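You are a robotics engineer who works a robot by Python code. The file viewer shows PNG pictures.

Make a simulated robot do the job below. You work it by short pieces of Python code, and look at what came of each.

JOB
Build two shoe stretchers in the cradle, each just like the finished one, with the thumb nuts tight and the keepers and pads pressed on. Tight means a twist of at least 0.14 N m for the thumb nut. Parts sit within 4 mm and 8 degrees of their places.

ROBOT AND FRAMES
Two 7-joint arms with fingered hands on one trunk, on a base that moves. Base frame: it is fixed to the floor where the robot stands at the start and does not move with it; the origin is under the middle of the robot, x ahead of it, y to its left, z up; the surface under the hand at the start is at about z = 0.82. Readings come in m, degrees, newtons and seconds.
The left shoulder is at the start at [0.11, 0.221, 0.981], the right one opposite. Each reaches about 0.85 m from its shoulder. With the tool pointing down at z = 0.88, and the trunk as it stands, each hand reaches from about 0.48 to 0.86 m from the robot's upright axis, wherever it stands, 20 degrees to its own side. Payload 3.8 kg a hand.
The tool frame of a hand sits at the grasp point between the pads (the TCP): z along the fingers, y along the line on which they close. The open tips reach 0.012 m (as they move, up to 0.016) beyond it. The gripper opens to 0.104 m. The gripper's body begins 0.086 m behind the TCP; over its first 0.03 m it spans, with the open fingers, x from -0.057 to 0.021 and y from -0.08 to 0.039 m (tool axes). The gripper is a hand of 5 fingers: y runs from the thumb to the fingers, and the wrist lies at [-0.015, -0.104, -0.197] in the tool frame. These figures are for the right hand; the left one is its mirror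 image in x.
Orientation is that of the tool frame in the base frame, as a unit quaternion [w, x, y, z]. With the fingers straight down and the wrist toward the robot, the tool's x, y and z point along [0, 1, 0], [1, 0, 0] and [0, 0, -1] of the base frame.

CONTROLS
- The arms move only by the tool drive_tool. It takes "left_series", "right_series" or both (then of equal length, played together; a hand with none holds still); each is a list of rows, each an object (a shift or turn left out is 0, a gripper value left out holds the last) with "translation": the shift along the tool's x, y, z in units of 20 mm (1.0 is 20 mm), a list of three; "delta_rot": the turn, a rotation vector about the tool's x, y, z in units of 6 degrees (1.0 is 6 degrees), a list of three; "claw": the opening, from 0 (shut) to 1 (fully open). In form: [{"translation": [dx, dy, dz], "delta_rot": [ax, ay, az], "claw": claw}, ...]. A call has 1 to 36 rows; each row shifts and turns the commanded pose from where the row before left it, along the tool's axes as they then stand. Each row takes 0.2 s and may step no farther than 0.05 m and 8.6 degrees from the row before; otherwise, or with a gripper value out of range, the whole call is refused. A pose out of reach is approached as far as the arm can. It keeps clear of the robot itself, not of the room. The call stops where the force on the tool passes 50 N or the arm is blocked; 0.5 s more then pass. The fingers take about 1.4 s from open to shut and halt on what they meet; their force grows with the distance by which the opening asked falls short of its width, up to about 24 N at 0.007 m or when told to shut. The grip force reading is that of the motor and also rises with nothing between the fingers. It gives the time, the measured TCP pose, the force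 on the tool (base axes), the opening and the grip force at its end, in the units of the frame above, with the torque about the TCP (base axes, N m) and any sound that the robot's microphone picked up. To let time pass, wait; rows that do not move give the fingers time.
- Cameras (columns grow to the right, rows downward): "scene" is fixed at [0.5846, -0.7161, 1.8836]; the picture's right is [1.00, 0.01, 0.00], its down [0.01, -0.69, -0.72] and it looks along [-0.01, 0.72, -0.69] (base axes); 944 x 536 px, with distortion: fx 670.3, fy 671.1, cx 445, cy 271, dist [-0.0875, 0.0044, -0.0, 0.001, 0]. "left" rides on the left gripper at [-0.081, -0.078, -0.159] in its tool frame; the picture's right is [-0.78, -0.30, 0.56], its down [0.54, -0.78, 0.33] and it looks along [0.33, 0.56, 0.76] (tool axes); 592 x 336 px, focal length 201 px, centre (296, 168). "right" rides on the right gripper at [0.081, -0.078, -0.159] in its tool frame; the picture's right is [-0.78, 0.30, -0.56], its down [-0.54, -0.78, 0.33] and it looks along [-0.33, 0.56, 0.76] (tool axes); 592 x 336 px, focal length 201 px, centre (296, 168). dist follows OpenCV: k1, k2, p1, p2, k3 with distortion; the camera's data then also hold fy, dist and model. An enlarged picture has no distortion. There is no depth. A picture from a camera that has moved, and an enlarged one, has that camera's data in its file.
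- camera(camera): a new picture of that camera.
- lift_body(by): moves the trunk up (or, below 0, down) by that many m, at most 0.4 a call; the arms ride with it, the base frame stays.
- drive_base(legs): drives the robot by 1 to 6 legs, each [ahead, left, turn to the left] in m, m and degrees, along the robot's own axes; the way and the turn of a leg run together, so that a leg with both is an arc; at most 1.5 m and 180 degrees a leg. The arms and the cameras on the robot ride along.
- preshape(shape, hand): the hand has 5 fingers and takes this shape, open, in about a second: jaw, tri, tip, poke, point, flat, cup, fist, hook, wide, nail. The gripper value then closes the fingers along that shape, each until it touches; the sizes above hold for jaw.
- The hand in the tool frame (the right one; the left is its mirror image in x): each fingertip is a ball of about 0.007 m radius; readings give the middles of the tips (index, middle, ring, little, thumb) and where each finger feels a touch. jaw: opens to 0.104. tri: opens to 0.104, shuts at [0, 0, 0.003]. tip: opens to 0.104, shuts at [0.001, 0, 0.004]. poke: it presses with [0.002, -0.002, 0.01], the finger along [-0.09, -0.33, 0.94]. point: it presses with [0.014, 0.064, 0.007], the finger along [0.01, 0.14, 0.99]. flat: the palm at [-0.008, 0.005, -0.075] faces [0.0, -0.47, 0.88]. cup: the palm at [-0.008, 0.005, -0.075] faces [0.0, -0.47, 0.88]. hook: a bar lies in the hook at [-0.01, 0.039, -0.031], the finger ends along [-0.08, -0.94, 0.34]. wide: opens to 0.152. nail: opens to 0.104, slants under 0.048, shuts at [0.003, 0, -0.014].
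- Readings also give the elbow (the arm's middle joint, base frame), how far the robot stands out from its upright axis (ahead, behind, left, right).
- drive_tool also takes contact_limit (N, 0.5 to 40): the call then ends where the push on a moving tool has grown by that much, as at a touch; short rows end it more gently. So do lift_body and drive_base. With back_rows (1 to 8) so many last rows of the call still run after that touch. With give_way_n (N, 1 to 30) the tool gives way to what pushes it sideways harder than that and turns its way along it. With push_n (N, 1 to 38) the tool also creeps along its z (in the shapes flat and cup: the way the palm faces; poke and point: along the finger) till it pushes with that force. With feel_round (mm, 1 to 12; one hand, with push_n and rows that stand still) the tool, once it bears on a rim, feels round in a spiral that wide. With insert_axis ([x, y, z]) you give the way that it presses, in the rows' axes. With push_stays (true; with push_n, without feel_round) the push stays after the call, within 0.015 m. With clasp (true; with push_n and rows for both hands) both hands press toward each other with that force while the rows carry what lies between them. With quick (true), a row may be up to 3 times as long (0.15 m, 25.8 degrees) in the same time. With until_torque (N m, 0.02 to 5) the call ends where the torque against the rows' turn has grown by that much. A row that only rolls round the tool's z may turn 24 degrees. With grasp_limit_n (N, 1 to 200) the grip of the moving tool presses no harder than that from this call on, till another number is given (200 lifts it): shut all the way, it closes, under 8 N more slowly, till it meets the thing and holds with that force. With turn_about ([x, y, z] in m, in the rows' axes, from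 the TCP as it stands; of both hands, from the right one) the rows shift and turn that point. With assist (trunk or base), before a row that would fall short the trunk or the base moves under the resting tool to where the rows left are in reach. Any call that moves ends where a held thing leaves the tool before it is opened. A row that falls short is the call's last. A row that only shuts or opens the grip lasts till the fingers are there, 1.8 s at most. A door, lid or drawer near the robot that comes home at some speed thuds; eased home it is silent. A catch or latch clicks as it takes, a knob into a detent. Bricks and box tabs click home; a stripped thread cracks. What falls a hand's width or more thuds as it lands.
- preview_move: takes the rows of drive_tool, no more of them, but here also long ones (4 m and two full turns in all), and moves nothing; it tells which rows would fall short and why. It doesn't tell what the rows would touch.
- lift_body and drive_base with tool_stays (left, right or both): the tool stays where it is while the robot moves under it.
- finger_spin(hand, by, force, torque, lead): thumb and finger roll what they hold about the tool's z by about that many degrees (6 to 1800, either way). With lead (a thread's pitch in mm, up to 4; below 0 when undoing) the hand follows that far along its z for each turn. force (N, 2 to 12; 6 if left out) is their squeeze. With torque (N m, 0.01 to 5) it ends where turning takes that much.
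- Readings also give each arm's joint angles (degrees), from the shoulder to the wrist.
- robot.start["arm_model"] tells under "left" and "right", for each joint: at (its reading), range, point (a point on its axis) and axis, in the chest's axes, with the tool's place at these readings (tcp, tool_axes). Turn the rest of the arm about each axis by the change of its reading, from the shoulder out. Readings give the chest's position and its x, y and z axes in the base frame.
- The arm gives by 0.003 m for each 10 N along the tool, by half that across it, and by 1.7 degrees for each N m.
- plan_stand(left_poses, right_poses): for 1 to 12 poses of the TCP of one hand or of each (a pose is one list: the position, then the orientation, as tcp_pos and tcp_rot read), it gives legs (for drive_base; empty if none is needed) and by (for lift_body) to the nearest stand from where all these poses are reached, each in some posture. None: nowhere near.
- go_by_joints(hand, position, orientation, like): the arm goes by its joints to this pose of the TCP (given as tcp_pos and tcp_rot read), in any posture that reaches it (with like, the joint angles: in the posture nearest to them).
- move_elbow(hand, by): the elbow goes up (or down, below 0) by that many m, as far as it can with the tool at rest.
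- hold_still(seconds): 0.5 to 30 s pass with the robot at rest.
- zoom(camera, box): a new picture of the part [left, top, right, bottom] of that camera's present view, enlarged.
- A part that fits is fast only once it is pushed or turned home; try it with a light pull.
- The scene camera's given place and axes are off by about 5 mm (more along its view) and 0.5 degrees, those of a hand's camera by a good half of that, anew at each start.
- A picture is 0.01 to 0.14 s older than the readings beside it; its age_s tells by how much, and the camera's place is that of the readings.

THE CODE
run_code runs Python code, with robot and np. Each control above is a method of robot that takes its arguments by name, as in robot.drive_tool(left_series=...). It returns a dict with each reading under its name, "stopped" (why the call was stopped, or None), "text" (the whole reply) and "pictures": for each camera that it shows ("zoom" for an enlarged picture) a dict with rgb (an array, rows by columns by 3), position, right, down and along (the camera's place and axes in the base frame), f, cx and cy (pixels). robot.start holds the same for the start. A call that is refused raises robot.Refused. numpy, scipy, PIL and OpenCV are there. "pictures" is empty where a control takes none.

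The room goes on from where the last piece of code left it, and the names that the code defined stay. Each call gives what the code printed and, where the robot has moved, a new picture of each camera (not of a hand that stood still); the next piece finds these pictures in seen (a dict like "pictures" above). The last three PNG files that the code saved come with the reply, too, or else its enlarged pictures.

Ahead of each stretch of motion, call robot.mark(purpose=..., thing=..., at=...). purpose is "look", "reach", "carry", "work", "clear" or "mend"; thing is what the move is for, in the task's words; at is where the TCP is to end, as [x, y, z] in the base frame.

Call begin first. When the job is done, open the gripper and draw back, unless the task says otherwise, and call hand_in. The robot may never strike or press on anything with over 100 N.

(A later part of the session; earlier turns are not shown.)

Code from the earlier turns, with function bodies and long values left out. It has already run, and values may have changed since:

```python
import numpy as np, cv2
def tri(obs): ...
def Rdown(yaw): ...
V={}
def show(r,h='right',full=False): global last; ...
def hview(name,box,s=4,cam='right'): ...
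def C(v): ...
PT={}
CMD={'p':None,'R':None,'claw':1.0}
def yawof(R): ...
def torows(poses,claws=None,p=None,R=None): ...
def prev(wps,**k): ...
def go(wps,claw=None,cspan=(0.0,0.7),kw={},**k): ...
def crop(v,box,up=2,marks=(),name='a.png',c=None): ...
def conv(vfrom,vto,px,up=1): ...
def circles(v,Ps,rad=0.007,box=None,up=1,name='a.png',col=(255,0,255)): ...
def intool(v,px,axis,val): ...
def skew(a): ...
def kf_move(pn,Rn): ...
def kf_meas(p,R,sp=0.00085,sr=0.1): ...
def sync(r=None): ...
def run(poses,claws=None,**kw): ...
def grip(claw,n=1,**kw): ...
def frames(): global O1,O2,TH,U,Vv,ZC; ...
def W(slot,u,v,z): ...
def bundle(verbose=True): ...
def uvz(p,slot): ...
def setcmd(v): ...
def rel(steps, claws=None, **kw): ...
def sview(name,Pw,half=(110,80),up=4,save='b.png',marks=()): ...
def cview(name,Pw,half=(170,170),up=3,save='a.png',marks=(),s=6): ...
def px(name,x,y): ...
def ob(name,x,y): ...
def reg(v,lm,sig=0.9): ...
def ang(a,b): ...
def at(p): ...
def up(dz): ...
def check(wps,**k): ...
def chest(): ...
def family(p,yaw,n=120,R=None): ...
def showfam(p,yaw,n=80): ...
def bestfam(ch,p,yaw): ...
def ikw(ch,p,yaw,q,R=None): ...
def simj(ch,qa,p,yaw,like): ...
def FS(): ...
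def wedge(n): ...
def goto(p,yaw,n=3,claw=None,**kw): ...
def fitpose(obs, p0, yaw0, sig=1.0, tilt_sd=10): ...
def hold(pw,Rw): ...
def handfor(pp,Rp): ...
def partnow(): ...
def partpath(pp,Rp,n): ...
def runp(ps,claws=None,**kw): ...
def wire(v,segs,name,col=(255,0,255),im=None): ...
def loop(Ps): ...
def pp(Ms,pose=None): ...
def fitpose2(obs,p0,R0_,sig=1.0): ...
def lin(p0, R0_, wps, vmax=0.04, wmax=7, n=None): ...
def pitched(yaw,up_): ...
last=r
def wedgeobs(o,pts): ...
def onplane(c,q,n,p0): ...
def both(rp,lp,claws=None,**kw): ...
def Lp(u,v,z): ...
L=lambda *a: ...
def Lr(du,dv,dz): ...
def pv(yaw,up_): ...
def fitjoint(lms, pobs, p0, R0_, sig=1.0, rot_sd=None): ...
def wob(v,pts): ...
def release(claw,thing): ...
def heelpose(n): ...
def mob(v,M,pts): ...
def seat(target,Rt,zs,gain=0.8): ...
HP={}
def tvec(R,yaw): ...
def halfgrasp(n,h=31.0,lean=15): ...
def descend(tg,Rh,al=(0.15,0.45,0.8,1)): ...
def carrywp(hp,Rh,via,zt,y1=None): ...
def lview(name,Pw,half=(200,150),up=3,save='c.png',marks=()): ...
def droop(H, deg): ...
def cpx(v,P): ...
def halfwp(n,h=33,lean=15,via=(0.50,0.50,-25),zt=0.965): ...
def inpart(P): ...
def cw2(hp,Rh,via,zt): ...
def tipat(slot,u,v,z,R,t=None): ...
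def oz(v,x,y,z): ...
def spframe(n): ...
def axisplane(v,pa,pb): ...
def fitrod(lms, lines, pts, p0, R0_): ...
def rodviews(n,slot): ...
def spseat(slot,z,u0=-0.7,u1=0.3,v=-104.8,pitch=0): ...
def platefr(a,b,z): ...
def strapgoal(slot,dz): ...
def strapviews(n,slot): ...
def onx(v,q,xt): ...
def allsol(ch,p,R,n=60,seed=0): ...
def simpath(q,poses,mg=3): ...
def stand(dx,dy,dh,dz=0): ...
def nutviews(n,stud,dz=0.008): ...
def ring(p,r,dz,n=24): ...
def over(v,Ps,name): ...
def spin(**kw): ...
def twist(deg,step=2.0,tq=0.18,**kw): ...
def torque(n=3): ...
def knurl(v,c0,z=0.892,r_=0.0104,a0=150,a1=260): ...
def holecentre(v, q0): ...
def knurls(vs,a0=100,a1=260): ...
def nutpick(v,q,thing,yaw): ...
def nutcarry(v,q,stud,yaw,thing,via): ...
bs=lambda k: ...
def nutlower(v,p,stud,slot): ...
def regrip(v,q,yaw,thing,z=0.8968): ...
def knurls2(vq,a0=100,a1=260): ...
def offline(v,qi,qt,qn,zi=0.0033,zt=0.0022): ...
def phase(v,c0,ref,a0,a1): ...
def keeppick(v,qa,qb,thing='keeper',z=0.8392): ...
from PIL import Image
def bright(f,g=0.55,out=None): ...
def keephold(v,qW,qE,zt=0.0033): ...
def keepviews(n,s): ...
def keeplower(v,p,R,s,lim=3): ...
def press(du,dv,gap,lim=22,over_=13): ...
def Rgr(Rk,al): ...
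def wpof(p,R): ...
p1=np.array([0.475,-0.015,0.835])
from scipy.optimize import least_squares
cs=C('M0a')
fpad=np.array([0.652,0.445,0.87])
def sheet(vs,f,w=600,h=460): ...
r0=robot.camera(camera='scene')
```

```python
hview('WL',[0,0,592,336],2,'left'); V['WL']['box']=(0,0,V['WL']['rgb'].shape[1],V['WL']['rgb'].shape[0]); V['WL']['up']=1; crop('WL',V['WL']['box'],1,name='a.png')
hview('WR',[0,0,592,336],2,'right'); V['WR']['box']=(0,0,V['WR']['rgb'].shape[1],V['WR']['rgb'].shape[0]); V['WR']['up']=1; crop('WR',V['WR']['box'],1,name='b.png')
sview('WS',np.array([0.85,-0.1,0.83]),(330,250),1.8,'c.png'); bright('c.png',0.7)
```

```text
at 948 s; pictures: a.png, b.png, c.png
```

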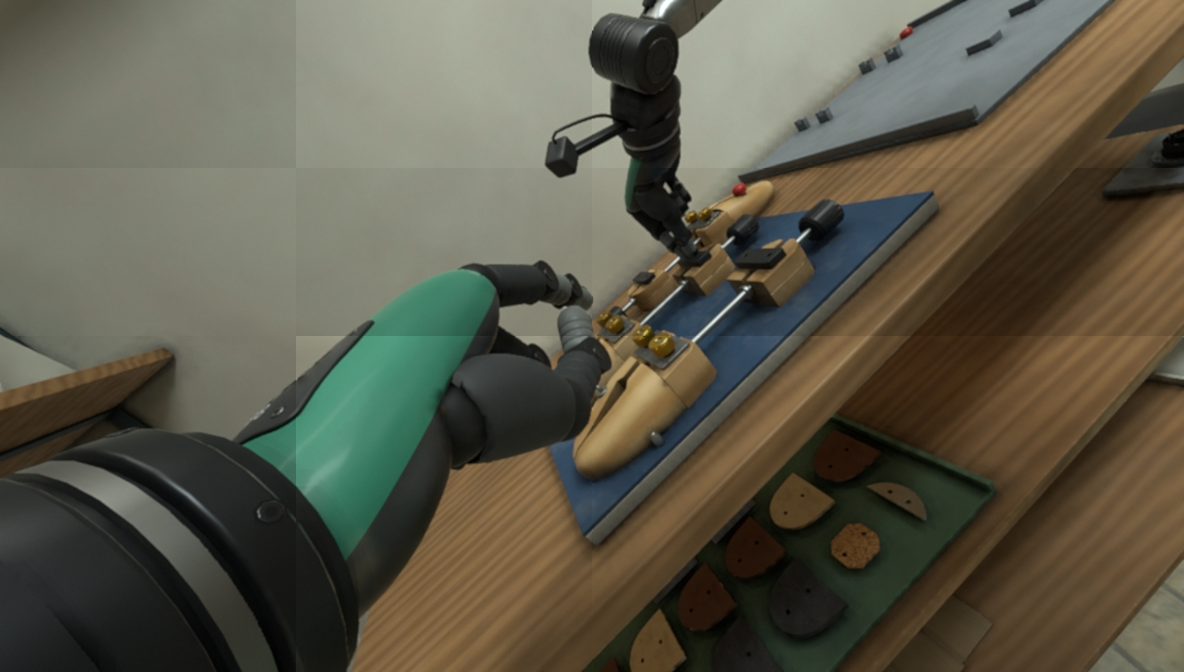

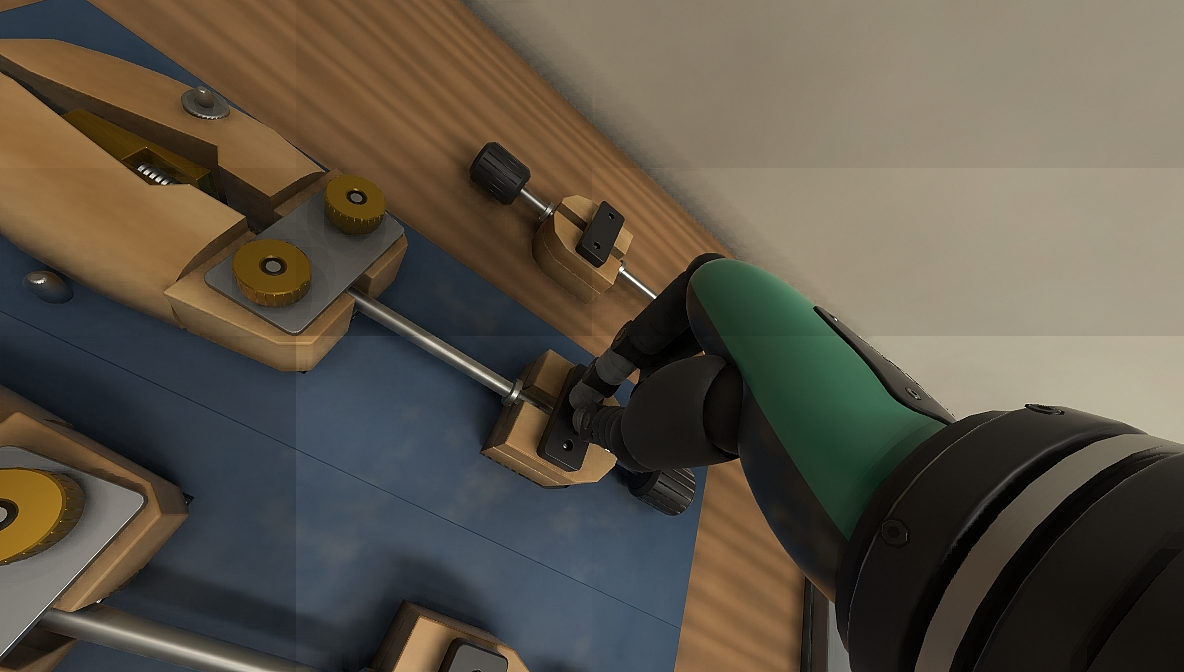

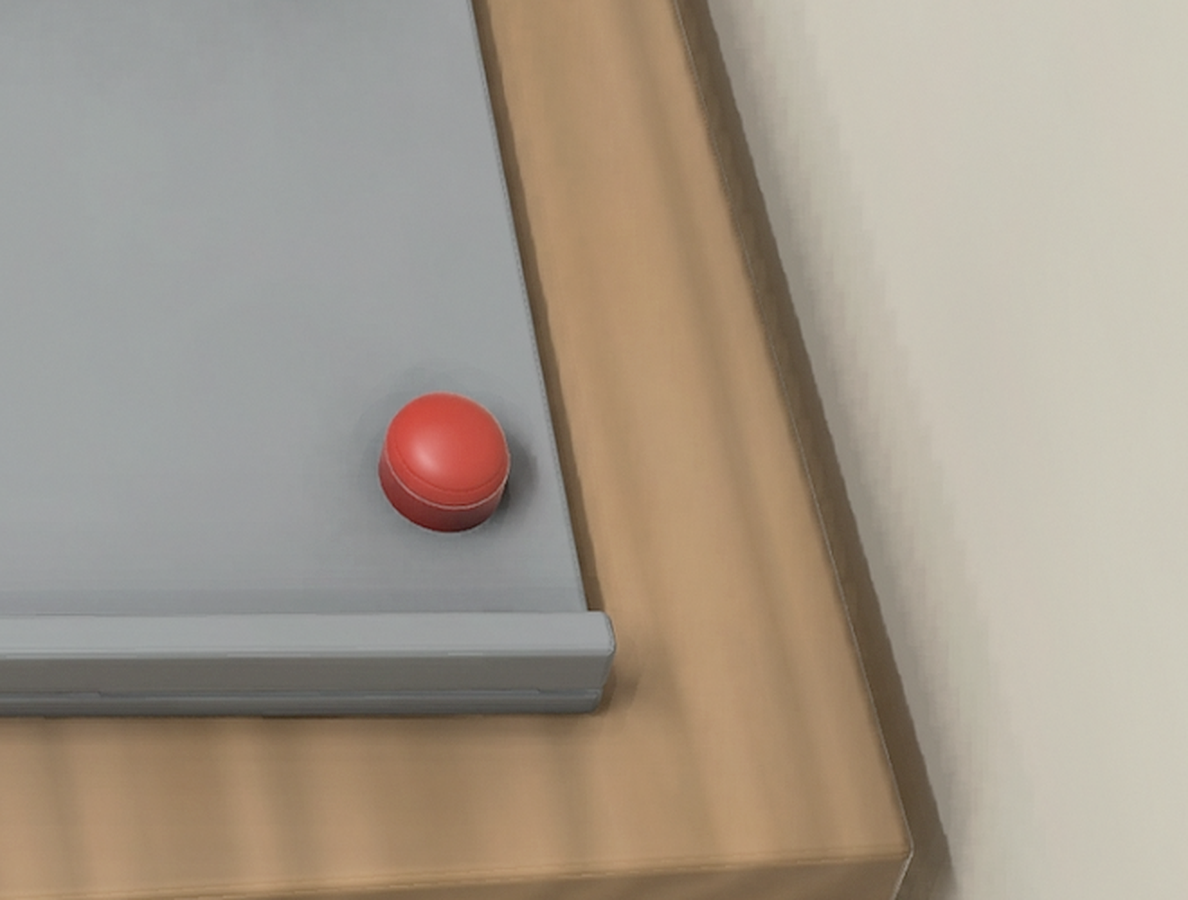

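```python
sview('M1a',W(1,28,66,0.882),(50,45),9,'a.png'); sview('M1b',W(2,28,66,0.882),(50,45),9,'b.png'); lview('M1l',W(1,28,66,0.882),(130,100),4.5,'c.png')
pad1=oz('M0a',429,335,0.8361); print('pad1',pad1)
pin1=W(1,27,66,0.886)
for yp in (55,65,75):
    wp=[(CMD['p']+[0,0,0.06],CMD['yaw']),(np.array([0.52,0.3,0.95]),10),(np.r_[pad1[:2],0.89],15),(np.r_[pad1[:2],0.82],15),(np.r_[pad1[:2],0.89],15),(np.array([0.54,0.45,0.95]),45),(np.r_[pin1[:2],0.93],yp),(np.r_[pin1[:2],0.870],yp)]
    print(yp,check(wp))
```

```text
pad1 [ 0.4738 -0.0112  0.8361]
55 True
65 True
75 True
at 948 s; pictures: scene, a.png, b.png, c.png
```

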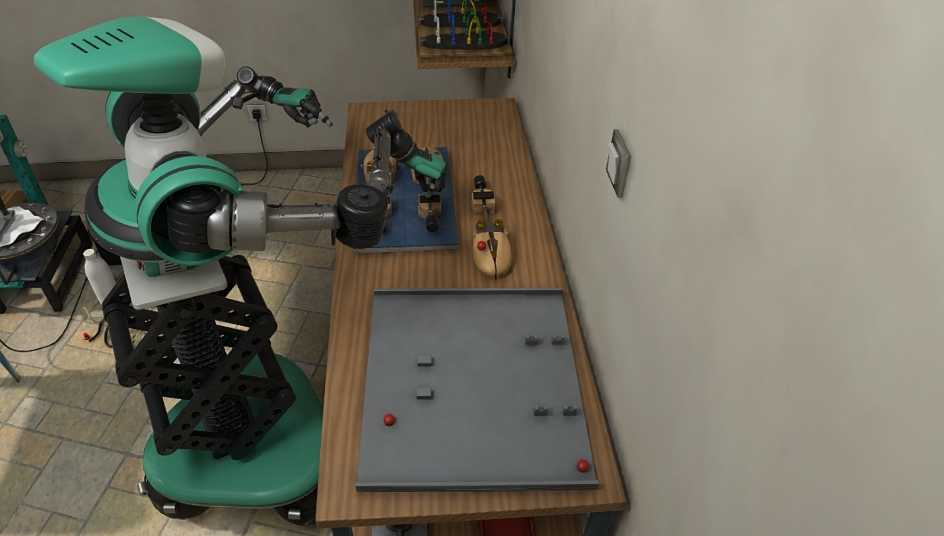

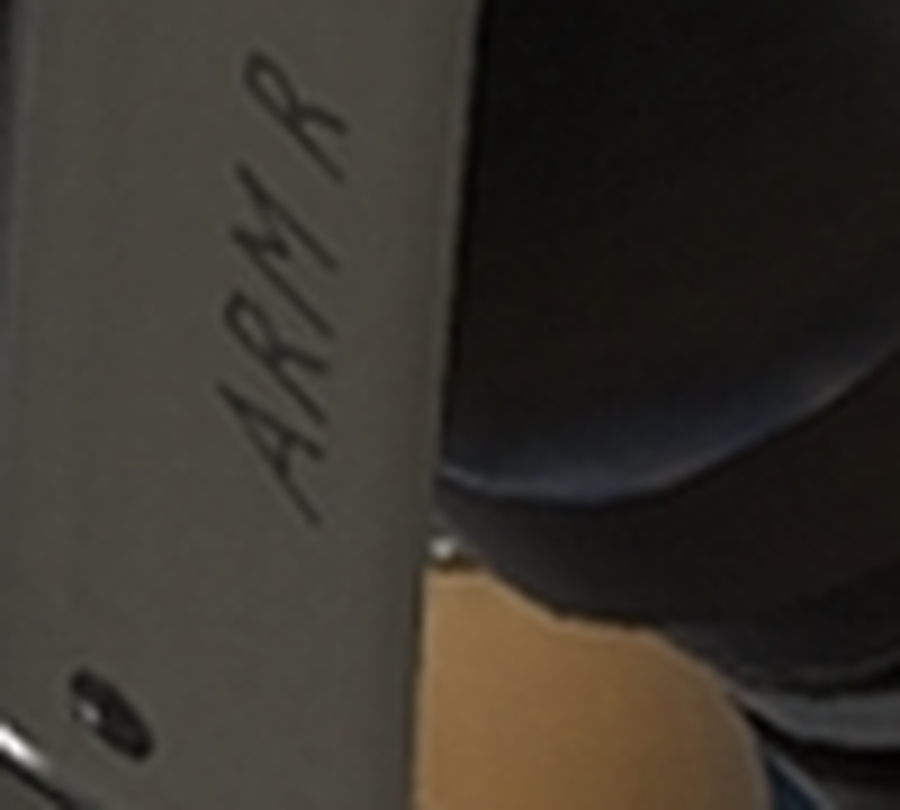

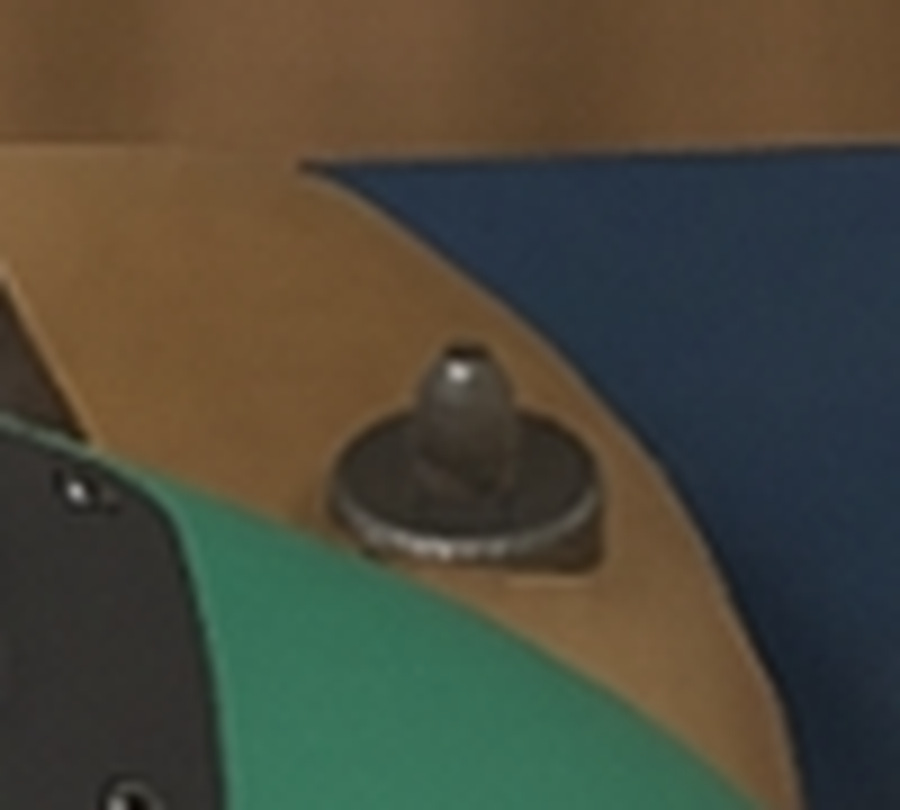

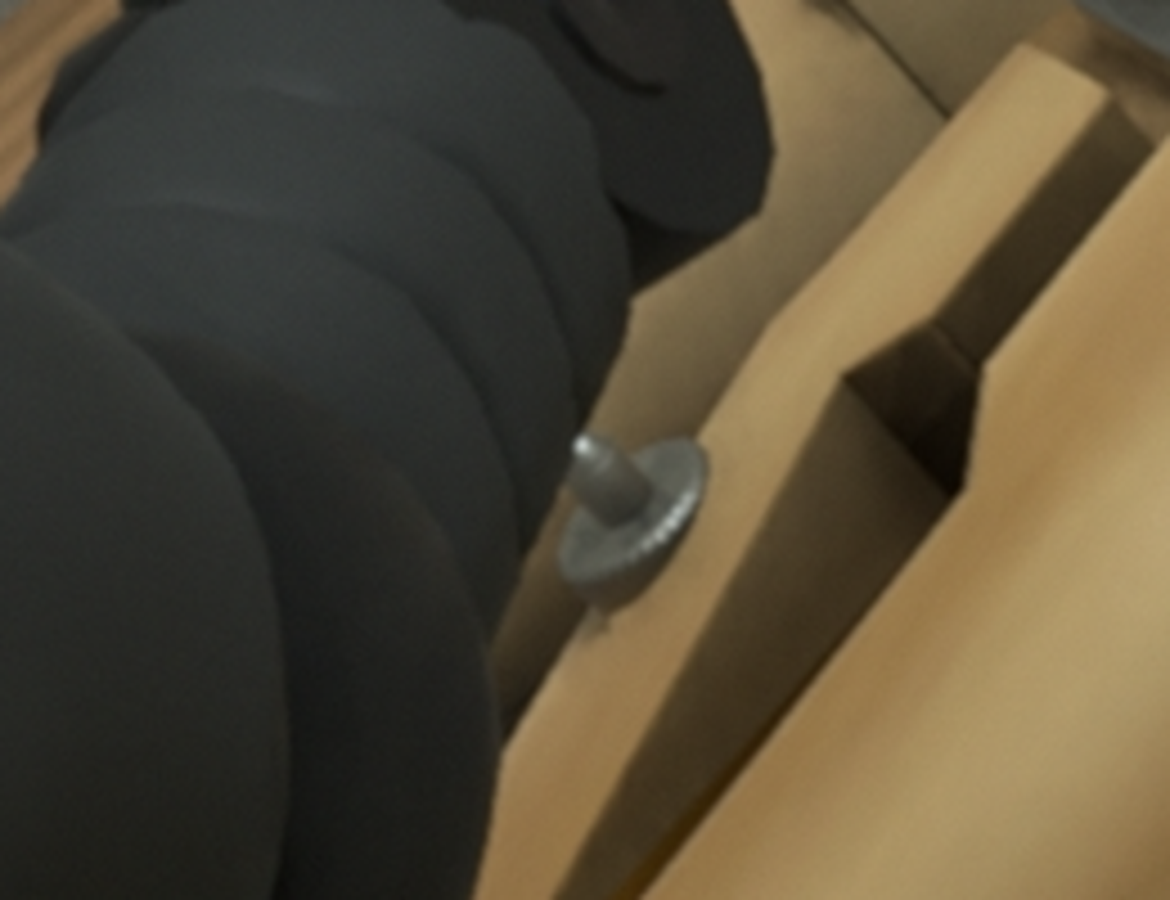

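```python
CMD['yaw']=yawof(CMD['R'])
robot.mark(purpose='clear',thing='keeper',at=at(CMD['p']+[0,-0.02,0.055]))
r=go([(CMD['p']+[0,0,0.04],CMD['yaw']),(CMD['p']+[0,-0.02,0.055],CMD['yaw'])],claw=0.3,cspan=(0.2,1))
hp=np.r_[pad1[:2],0.845]
robot.mark(purpose='reach',thing='pad',at=at(np.r_[pad1[:2],0.8215]))
r=robot.preshape(shape='nail',hand='right'); show(r); CMD['claw']=1.0
wp=[(np.array([0.52,0.3,0.945]),10),(np.r_[pad1[:2],0.895],15),(hp,15)]
if check(wp):
    r=go(wp,claw=0.3,cspan=(0.0,0.45)); print(r['right_fingertips'])
    cview('M2',pad1,(200,160),3,'a.png',marks=[pad1]); sview('M2s',W(1,28,66,0.882),(50,45),9,'b.png'); sview('M2t',W(2,28,66,0.882),(50,45),9,'c.png')
```

```text
t 949.0 stop None | p [0.5346, 0.594, 0.9478] yaw 6.3 tilt 0.3 F [0.6, -0.4, 0.9] M [0.0, -0.03, 0.01] w 0.0255 g 0.0 q [89.0, 22.7, -81.6, 88.1, 45.2, -92.2, 84.9] elb [0.4233, 0.2378, 1.1208]
    right joints allow a turn about the tool's z of: [80.0, -140.0]
    read-cmd mm [-0.8 -0.5 -0.2] deg [-0.09  0.24 -0.16]
t 949.9 stop None | p [0.5346, 0.594, 0.9476] yaw 6.3 tilt 0.3 F [-0.6, 0.1, -0.2] M [0.01, 0.01, 0.0] w 0.0933 g 0.0 q [89.0, 22.6, -81.6, 88.0, 45.2, -92.2, 84.8] elb [0.4267, 0.2407, 1.1218]
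t 954.5 stop None | p [0.4731, -0.0131, 0.845] yaw 15.0 tilt 0.4 F [0.6, -0.4, -0.4] M [-0.01, 0.02, 0.01] w 0.0307 g 0.1 q [76.3, 133.7, -103.6, 122.7, 82.3, -20.9, 5.8] elb [0.1038, -0.1043, 1.2181]
    right joints allow a turn about the tool's z of: [0.0, 0.0]
    read-cmd mm [-0.7 -1.9  0. ] deg [-0.39 -0.13 -0.05]
[[0.002, 0.0233, -0.014], [-0.0087, -0.0047, -0.0468], [-0.0249, -0.0068, -0.0555], [-0.0362, -0.0092, -0.062], [0.0023, -0.0235, -0.0149]]
at 954 s; pictures: scene, right, a.png, b.png, c.png
```

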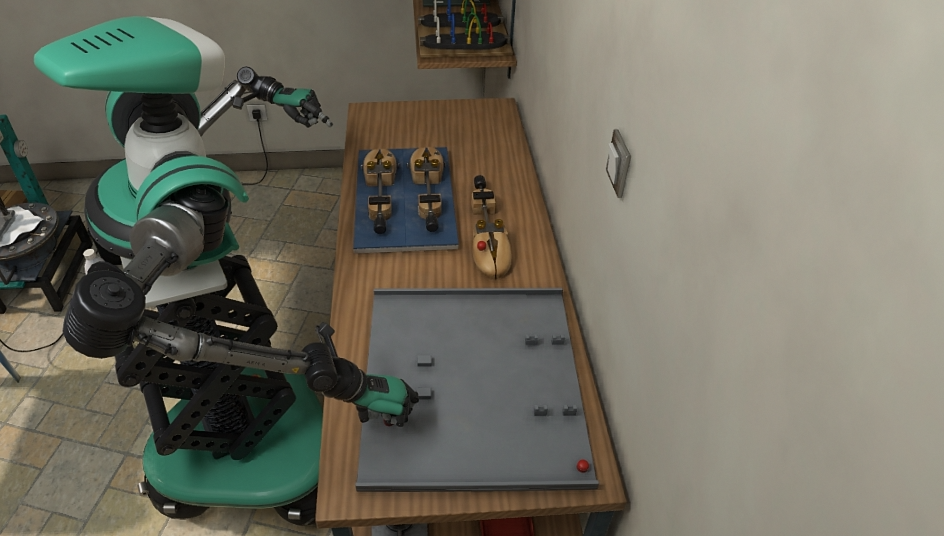

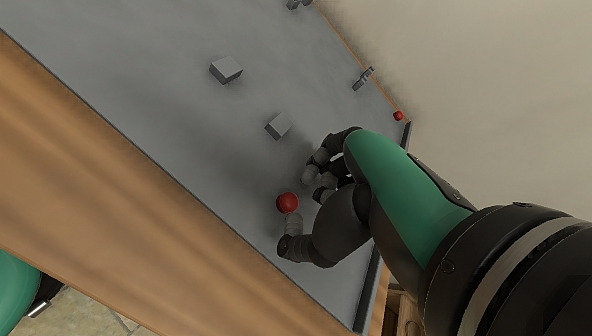

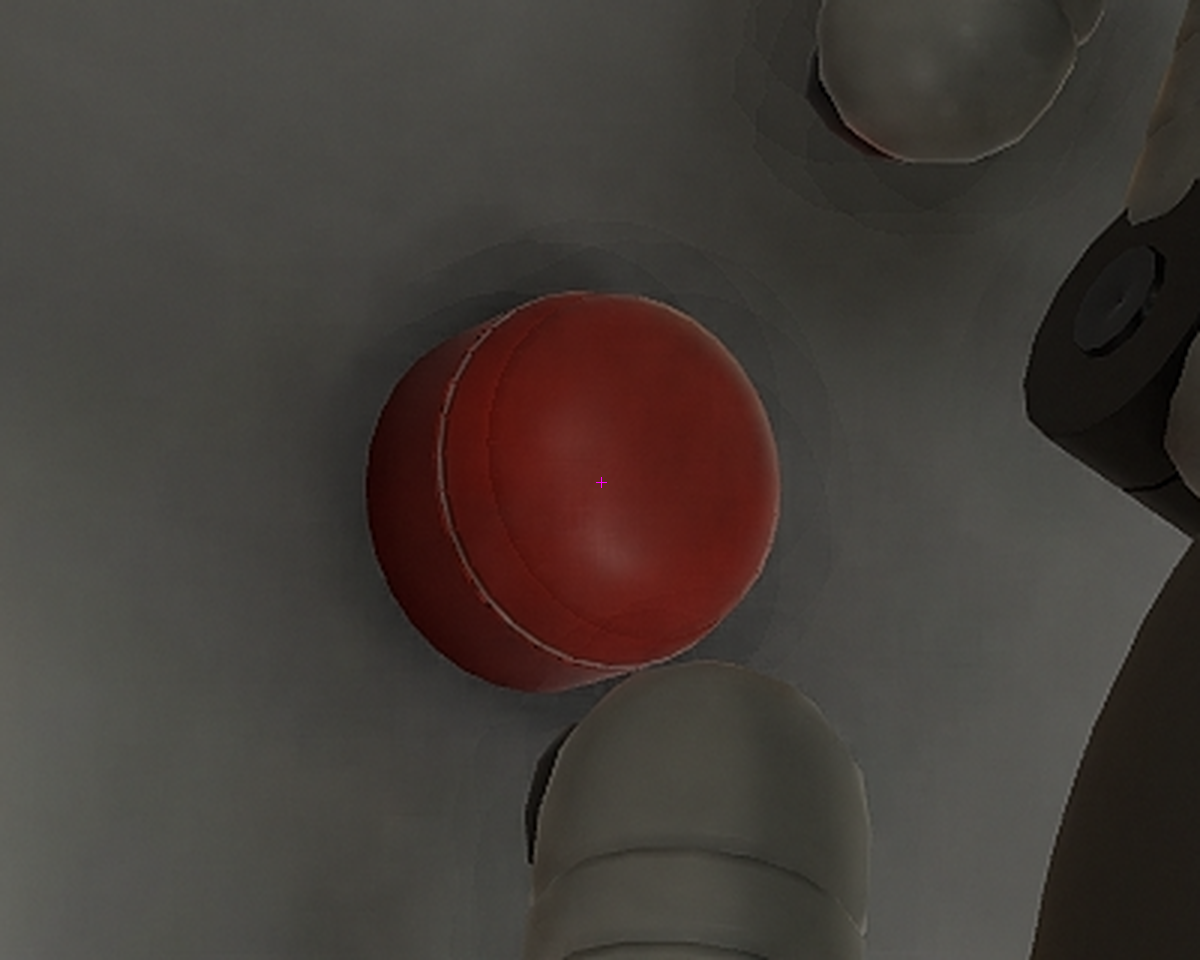

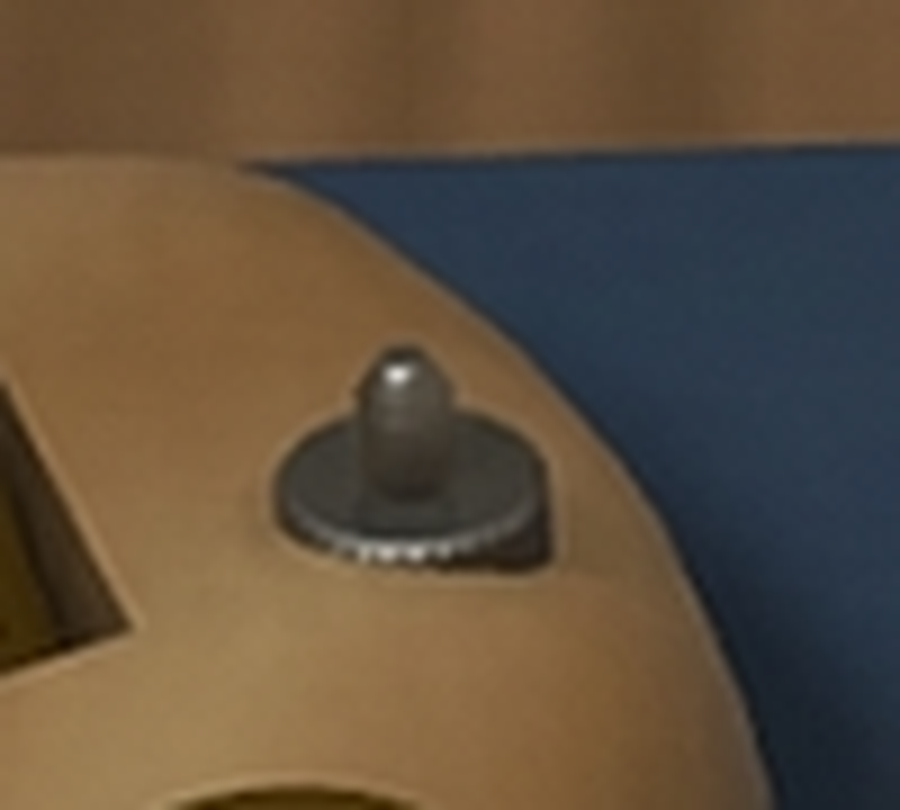

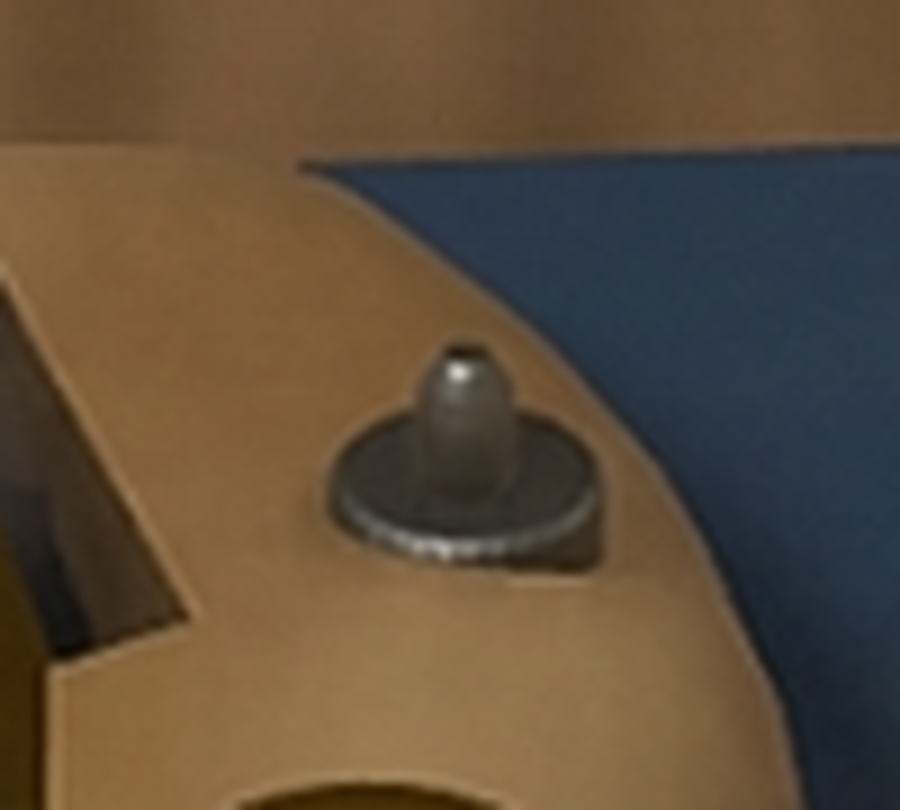

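```python
def padfit(v,rim,bot,p0,free_r=False):
    def f(x):
        c=np.array([x[0],x[1]]); r=x[2] if free_r else RP; h=x[3] if free_r else HP
        return np.r_[[np.linalg.norm(oz(v,*q,0.8281+h)[:2]-c)-r for q in rim],[np.linalg.norm(oz(v,*q,0.8281)[:2]-c)-r for q in bot]]*1000
    s=least_squares(f,[p0[0],p0[1],0.0105,0.008],x_scale=1e-3); print('pad',s.x.round(4),'res',s.fun.round(2)); return s.x
RP,HP=0.0105,0.008
x=padfit('M2',[(487,330),(458,375),(443,420),(439,460),(447,520),(470,575),(510,620),(560,655),(620,668)],[(420,358),(385,400),(367,470),(375,540),(410,615),(460,668),(530,692)],pad1,True)
pT,RT=C('M2')['T']; pc=np.array([x[0],x[1],0.8361])
print('index',(intool('M2',px('M2',947,35),2,-0.014)*1000).round(1),'thumb',(intool('M2',px('M2',703,825),2,-0.0149)*1000).round(1),'pad',(RT.T@(pc-pT)*1000).round(1))
PT['pin1']=oz('M2s',402,352,0.886); PT['pin2']=oz('M2t',463,351,0.886); PT['boss1']=oz('M2s',411,474,0.8784); PT['boss2']=oz('M2t',467,474,0.8784)
for k in ('pin1','boss1','pin2','boss2'): print(k,uvz(PT[k],int(k[-1])))
print(uvz(tri([ob('M2s',402,352),ob('M1l',582,443)])[0],1),uvz(tri([ob('M2s',411,474),ob('M1l',629,508)])[0],1))
```

```text
pad [ 0.4743 -0.0111  0.0106  0.008 ] res [-0.02 -0.1  -0.04  0.02  0.08  0.11 -0.09 -0.03 -0.03 -0.02  0.14  0.05 -0.1  -0.12  0.1   0.06]
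index [  1.6  23.3 -14. ] thumb [  1.6 -22.7 -14.9] pad [0.9 1.9 9.3]
pin1 [25.5 65.3 46.1]
boss1 [25.6 65.8 38.5]
pin2 [28.3 65.7 46.1]
boss2 [28.4 66.1 38.5]
[25.3 66.1 45. ] [25.6 66.5 38. ]
at 954 s; pictures: none, as the robot has not moved
```

```python
def padpick(v,pc,yaw=None):
    setcmd(v); CMD['yaw']=yawof(CMD['R']); Rn=Rdown(CMD['yaw'] if yaw is None else yaw); tg=pc-Rn@np.array([0.0017,0.0002,0]); tg[2]=0.8232; print('shift',((tg-CMD['p'])*1000).round(1))
    ps=descend(tg,Rn,al=(0.25,0.58,0.85,1)); t=robot.preview_move(right_series=torows(ps+[(tg-[0,0,0.004],Rn)]))['text']
    if not t.startswith('every row'): print(t); return False
    r=runp(ps)
    if r['stopped'] or r['right_force'][2]>5: return False
    r=robot.drive_tool(right_series=[{},{}],push_n=3); show(r); sync(r)
    cview(v+'d',pc,(200,160),3,'b.png',marks=[pc]); return True
ok=padpick('M2',pc); print(ok,last['right_fingertips'])
```

```text
shift [  1.9  -0.4 -22.2]
t 955.6 stop None | p [0.4747, -0.0117, 0.822] yaw 15.1 tilt 0.2 F [-0.4, -0.6, 0.6] M [-0.01, -0.02, -0.01] w 0.0307 g 0.1 q [76.7, 130.8, -107.1, 120.4, 79.3, -17.8, 8.0] elb [0.1155, -0.1087, 1.209]
    right joints allow a turn about the tool's z of: [0.0, 0.0]
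    read-cmd mm [ 0.2  1.1 -1.2] deg [ 0.02 -0.16  0.14]
t 956.4 stop None | p [0.4759, -0.0119, 0.8223] yaw 15.0 tilt 0.3 F [0.3, 0.5, 1.3] M [0.04, -0.03, -0.01] w 0.0308 g 0.0 q [76.8, 130.6, -107.4, 120.3, 78.7, -17.5, 8.5] elb [0.116, -0.1066, 1.2098]
    left_mean force: [0.06, -0.15, 0.0]
    right_mean force: [0.23, -0.15, 0.35]
    right_touch: [[0.0057, 0.0188, -0.0072], -, -, -, -]
    right joints allow a turn about the tool's z of: [0.0, 0.0]
True [[0.002, 0.0233, -0.014], [-0.0087, -0.0047, -0.0468], [-0.0249, -0.0068, -0.0555], [-0.0362, -0.0092, -0.062], [0.0023, -0.0235, -0.0149]]
at 956 s; pictures: scene, right, b.png
```

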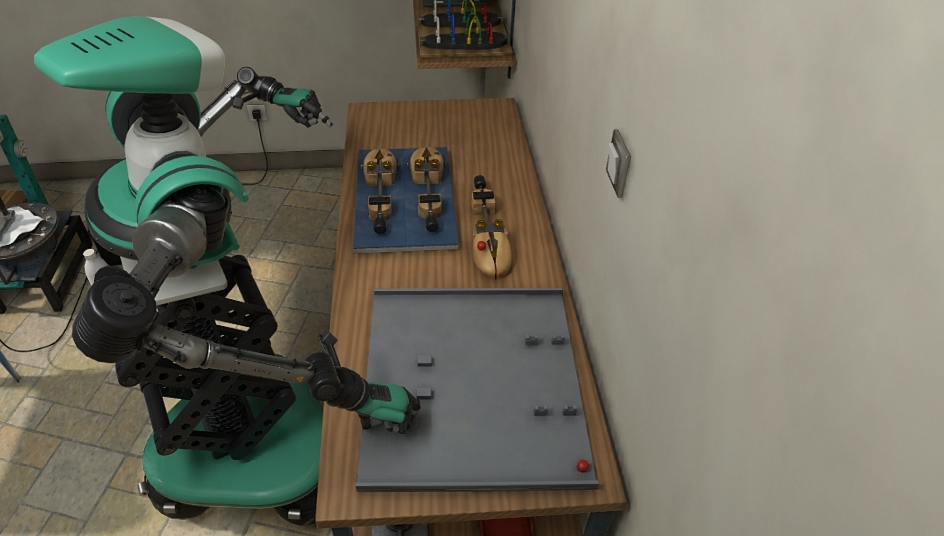

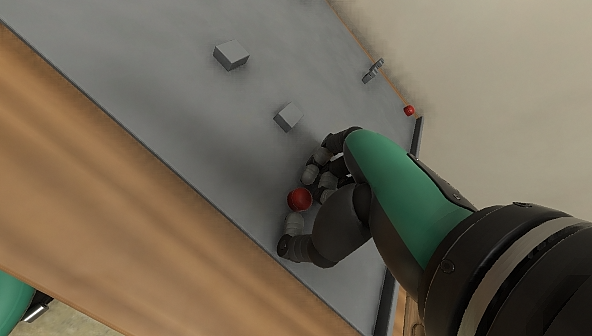

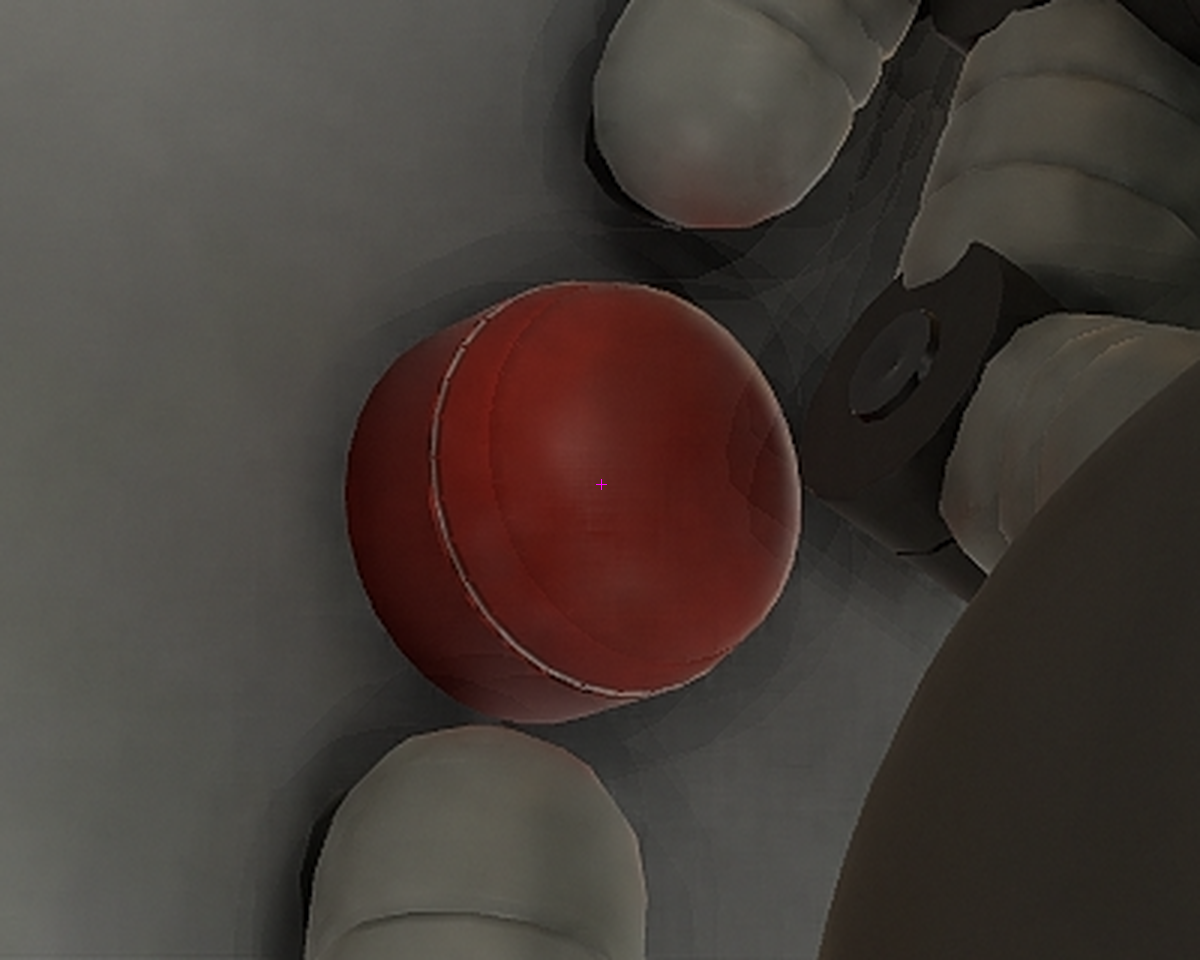

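```python
RP=0.0106
x=padfit('M2d',[(487,319),(450,372),(436,425),(434,480),(446,540),(475,600),(520,652),(575,683),(635,695)],[(410,350),(370,398),(347,480),(358,560),(400,640),(460,700),(535,723)],pc,False)
pT,RT=C('M2d')['T']; pc2=np.array([x[0],x[1],0.8361]); n=RT.T@(pc2-pT)
a=intool('M2d',px('M2d',724,100),2,-0.014); b=intool('M2d',px('M2d',477,892),2,-0.0149); print((a*1000).round(1),(b*1000).round(1),(n*1000).round(1))
off=n[0]-(a[0]+b[0])/2; print('off',off*1000)
if abs(off)<0.0012:
    rows=([{'translation':[off/0.02,0,0]}] if abs(off)>0.0005 else [])+[{'claw':0.0},{}]
    r=robot.drive_tool(right_series=rows,push_n=2.5,grasp_limit_n=8); CMD['claw']=0; show(r); sync(r); print(r['right_fingertips'])
    cview('M3',pc,(200,160),3,'a.png',marks=[pc]); bright('a.png',0.7); sview('M3s',pc,(110,80),5,'b.png'); bright('b.png',0.7)
```

```text
pad [ 0.4746 -0.0116  0.0105  0.008 ] res [-0.09 -0.03 -0.03  0.05  0.12  0.11  0.1  -0.07 -0.07 -0.06 -0.01  0.07 -0.04 -0.21 -0.01 -0.03]
[  1.5  23.4 -14. ] [  1.6 -22.8 -14.9] [  0.8  -0.2 -13.8]
off -0.7047017055239435
t 957.7 stop None | p [0.4739, -0.0135, 0.8208] yaw 15.0 tilt 0.2 F [1.0, -0.3, -0.6] M [0.01, 0.0, 0.02] w 0.0185 g 8.2 q [76.7, 130.6, -107.5, 120.1, 79.0, -17.5, 8.3] elb [0.116, -0.1066, 1.2098]
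    left_mean force: [0.35, 0.05, 0.44]
    right_mean force: [0.46, -0.08, 1.92]
    right_touch: [[0.0024, 0.0101, -0.0122], -, -, -, [0.0011, -0.0109, -0.0158]]
    right joints allow a turn about the tool's z of: [0.0, 0.0]
[[0.0031, 0.0154, -0.0141], [-0.0088, -0.0035, -0.0481], [-0.0253, -0.0072, -0.0567], [-0.0367, -0.008, -0.0633], [0.0033, -0.0187, -0.0167]]
at 958 s; pictures: scene, right, a.png, b.png
```

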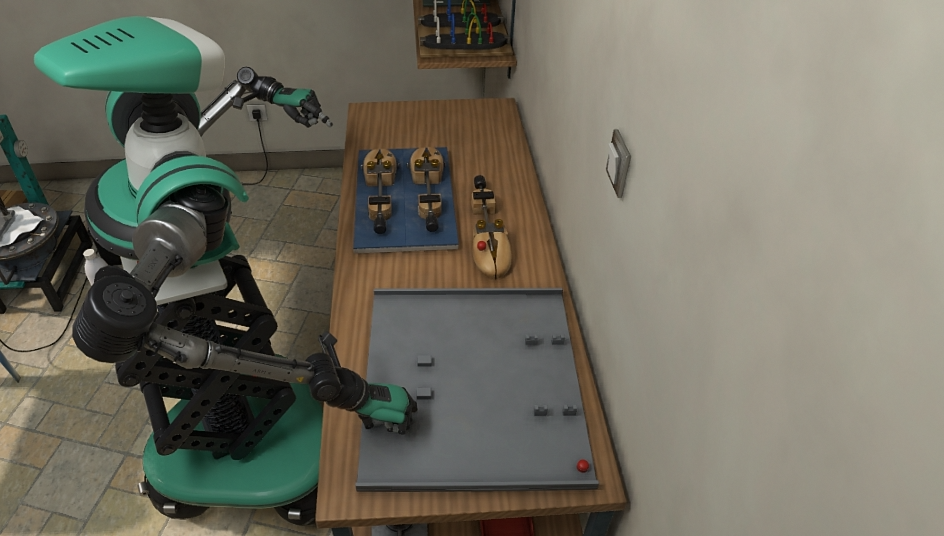

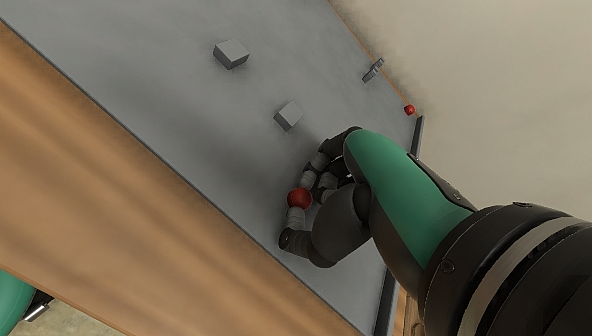

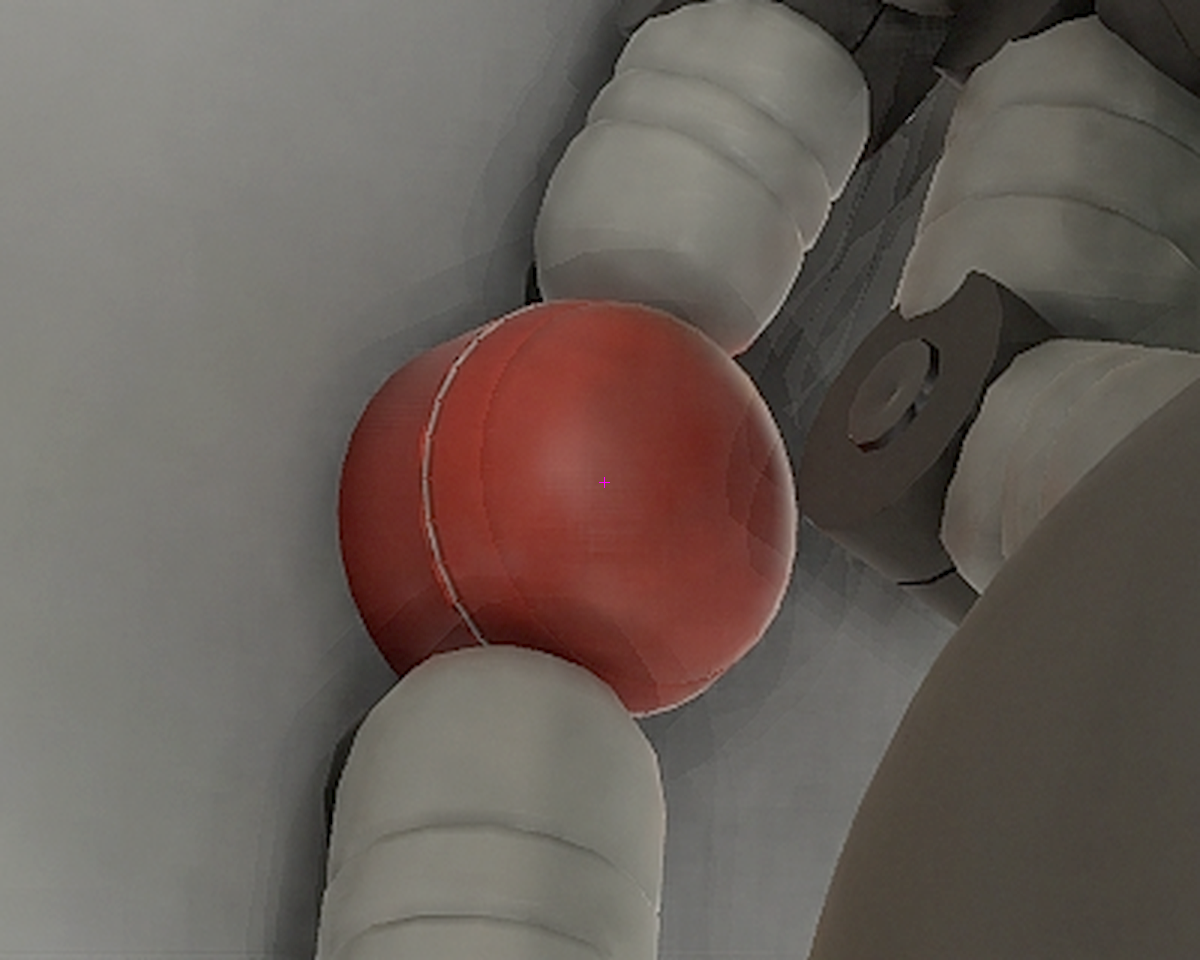

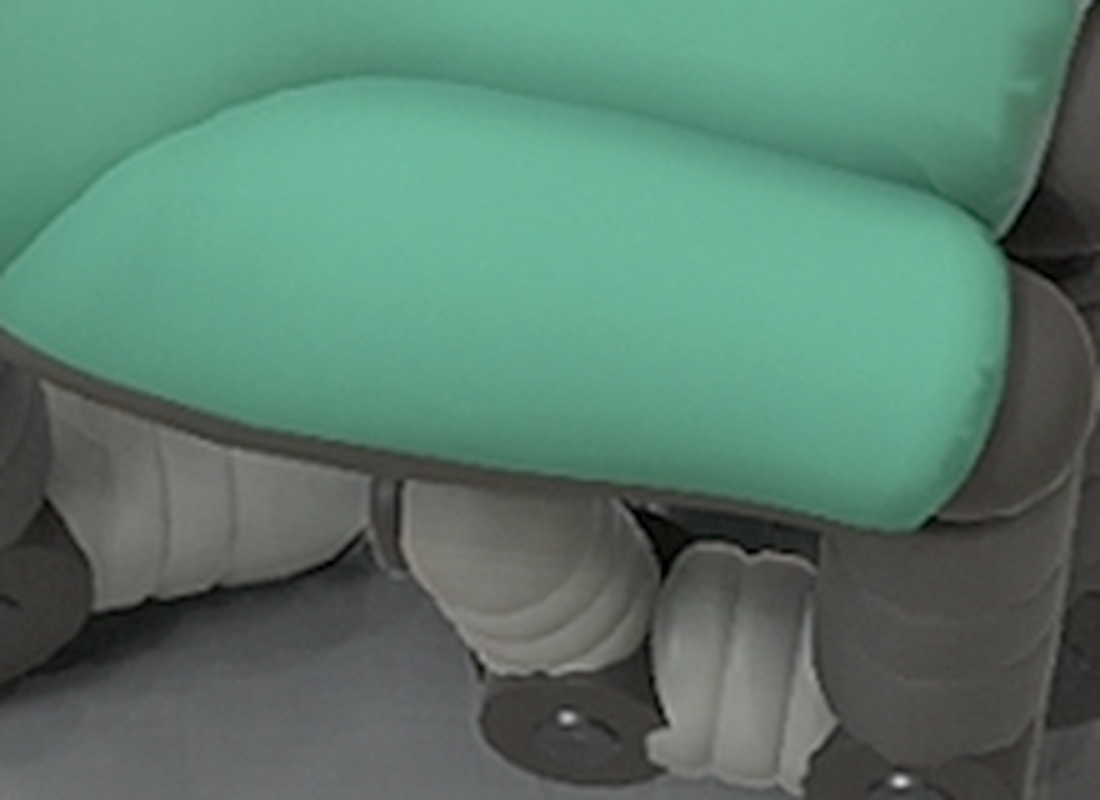

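```python
print([j['range'] for j in robot.start['arm_model']['right']['joints']] if 'joints' in robot.start['arm_model']['right'] else robot.start['arm_model']['right'])
print(robot.preview_move(right_series=[{'delta_rot':[-1.4/6,0,0]},{'delta_rot':[-1.4/6,0,0]}])['text'])
print('index',(intool('M3',px('M3',670,252),2,-0.0141)*1000).round(1),'thumb',(intool('M3',px('M3',495,812),2,-0.0155)*1000).round(1))
x=padfit('M3',[(485,333),(445,390),(428,450),(428,510),(442,570),(470,620)],[(400,372),(360,422),(339,500),(350,580),(385,650)],pc,False)
pT,RT=C('M3')['T']; print((RT.T@(np.array([x[0],x[1],0.8361])-pT)*1000).round(1))
```

```text
{'at': [143.08, 20.01, -63.35, 91.36, -94.08, 115.12, -110.58], 'range': [[-66.0, 170.0], [-23.0, 147.0], [-147.0, 147.0], [2.0, 144.0], [-164.0, 164.0], [-115.0, 115.0], [-172.0, 172.0]], 'point': [[0.0396, -0.1522, 0.0002], [0.0396, -0.2212, 0.0001], [0.0891, -0.2512, 0.066], [0.1992, -0.2963, 0.2348], [0.196, -0.2169, 0.3094], [0.154, -0.0278, 0.42], [0.2004, -0.0278, 0.3906]], 'axis': [[0.0, -1.0, -0.0001], [0.7997, 0.0001, -0.6004], [0.5642, -0.3422, 0.7514], [-0.8068, -0.4216, 0.4139], [-0.1885, 0.8476, 0.496], [-0.501, 0.3514, -0.7909], [0.8448, 0.0002, -0.5351]], 'slides': [False, False, False, False, False, False, False], 'tcp': [0.3213, -0.0128, 0.2723], 'tool_axes': [[-0.0002, 1.0, 0.0], [0.9358, 0.0002, 0.3526], [0.3526, 0.0001, -0.9358]]}
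every row is in reach
right fingertips at the last pose, as now bent (base frame): [[0.488, -0.006, 0.835], [0.471, -0.023, 0.868], [0.472, -0.04, 0.876], [0.474, -0.051, 0.882], [0.456, -0.015, 0.835]]
index [  2.   14.8 -14.1] thumb [  2.5 -17.9 -15.5]
pad [ 0.4733 -0.0119  0.0105  0.008 ] res [-0.04 -0.09 -0.01  0.06  0.14 -0.01 -0.04  0.03  0.11 -0.02 -0.21]
[  1.4  -0.4 -14.7]
at 958 s; pictures: scene
```

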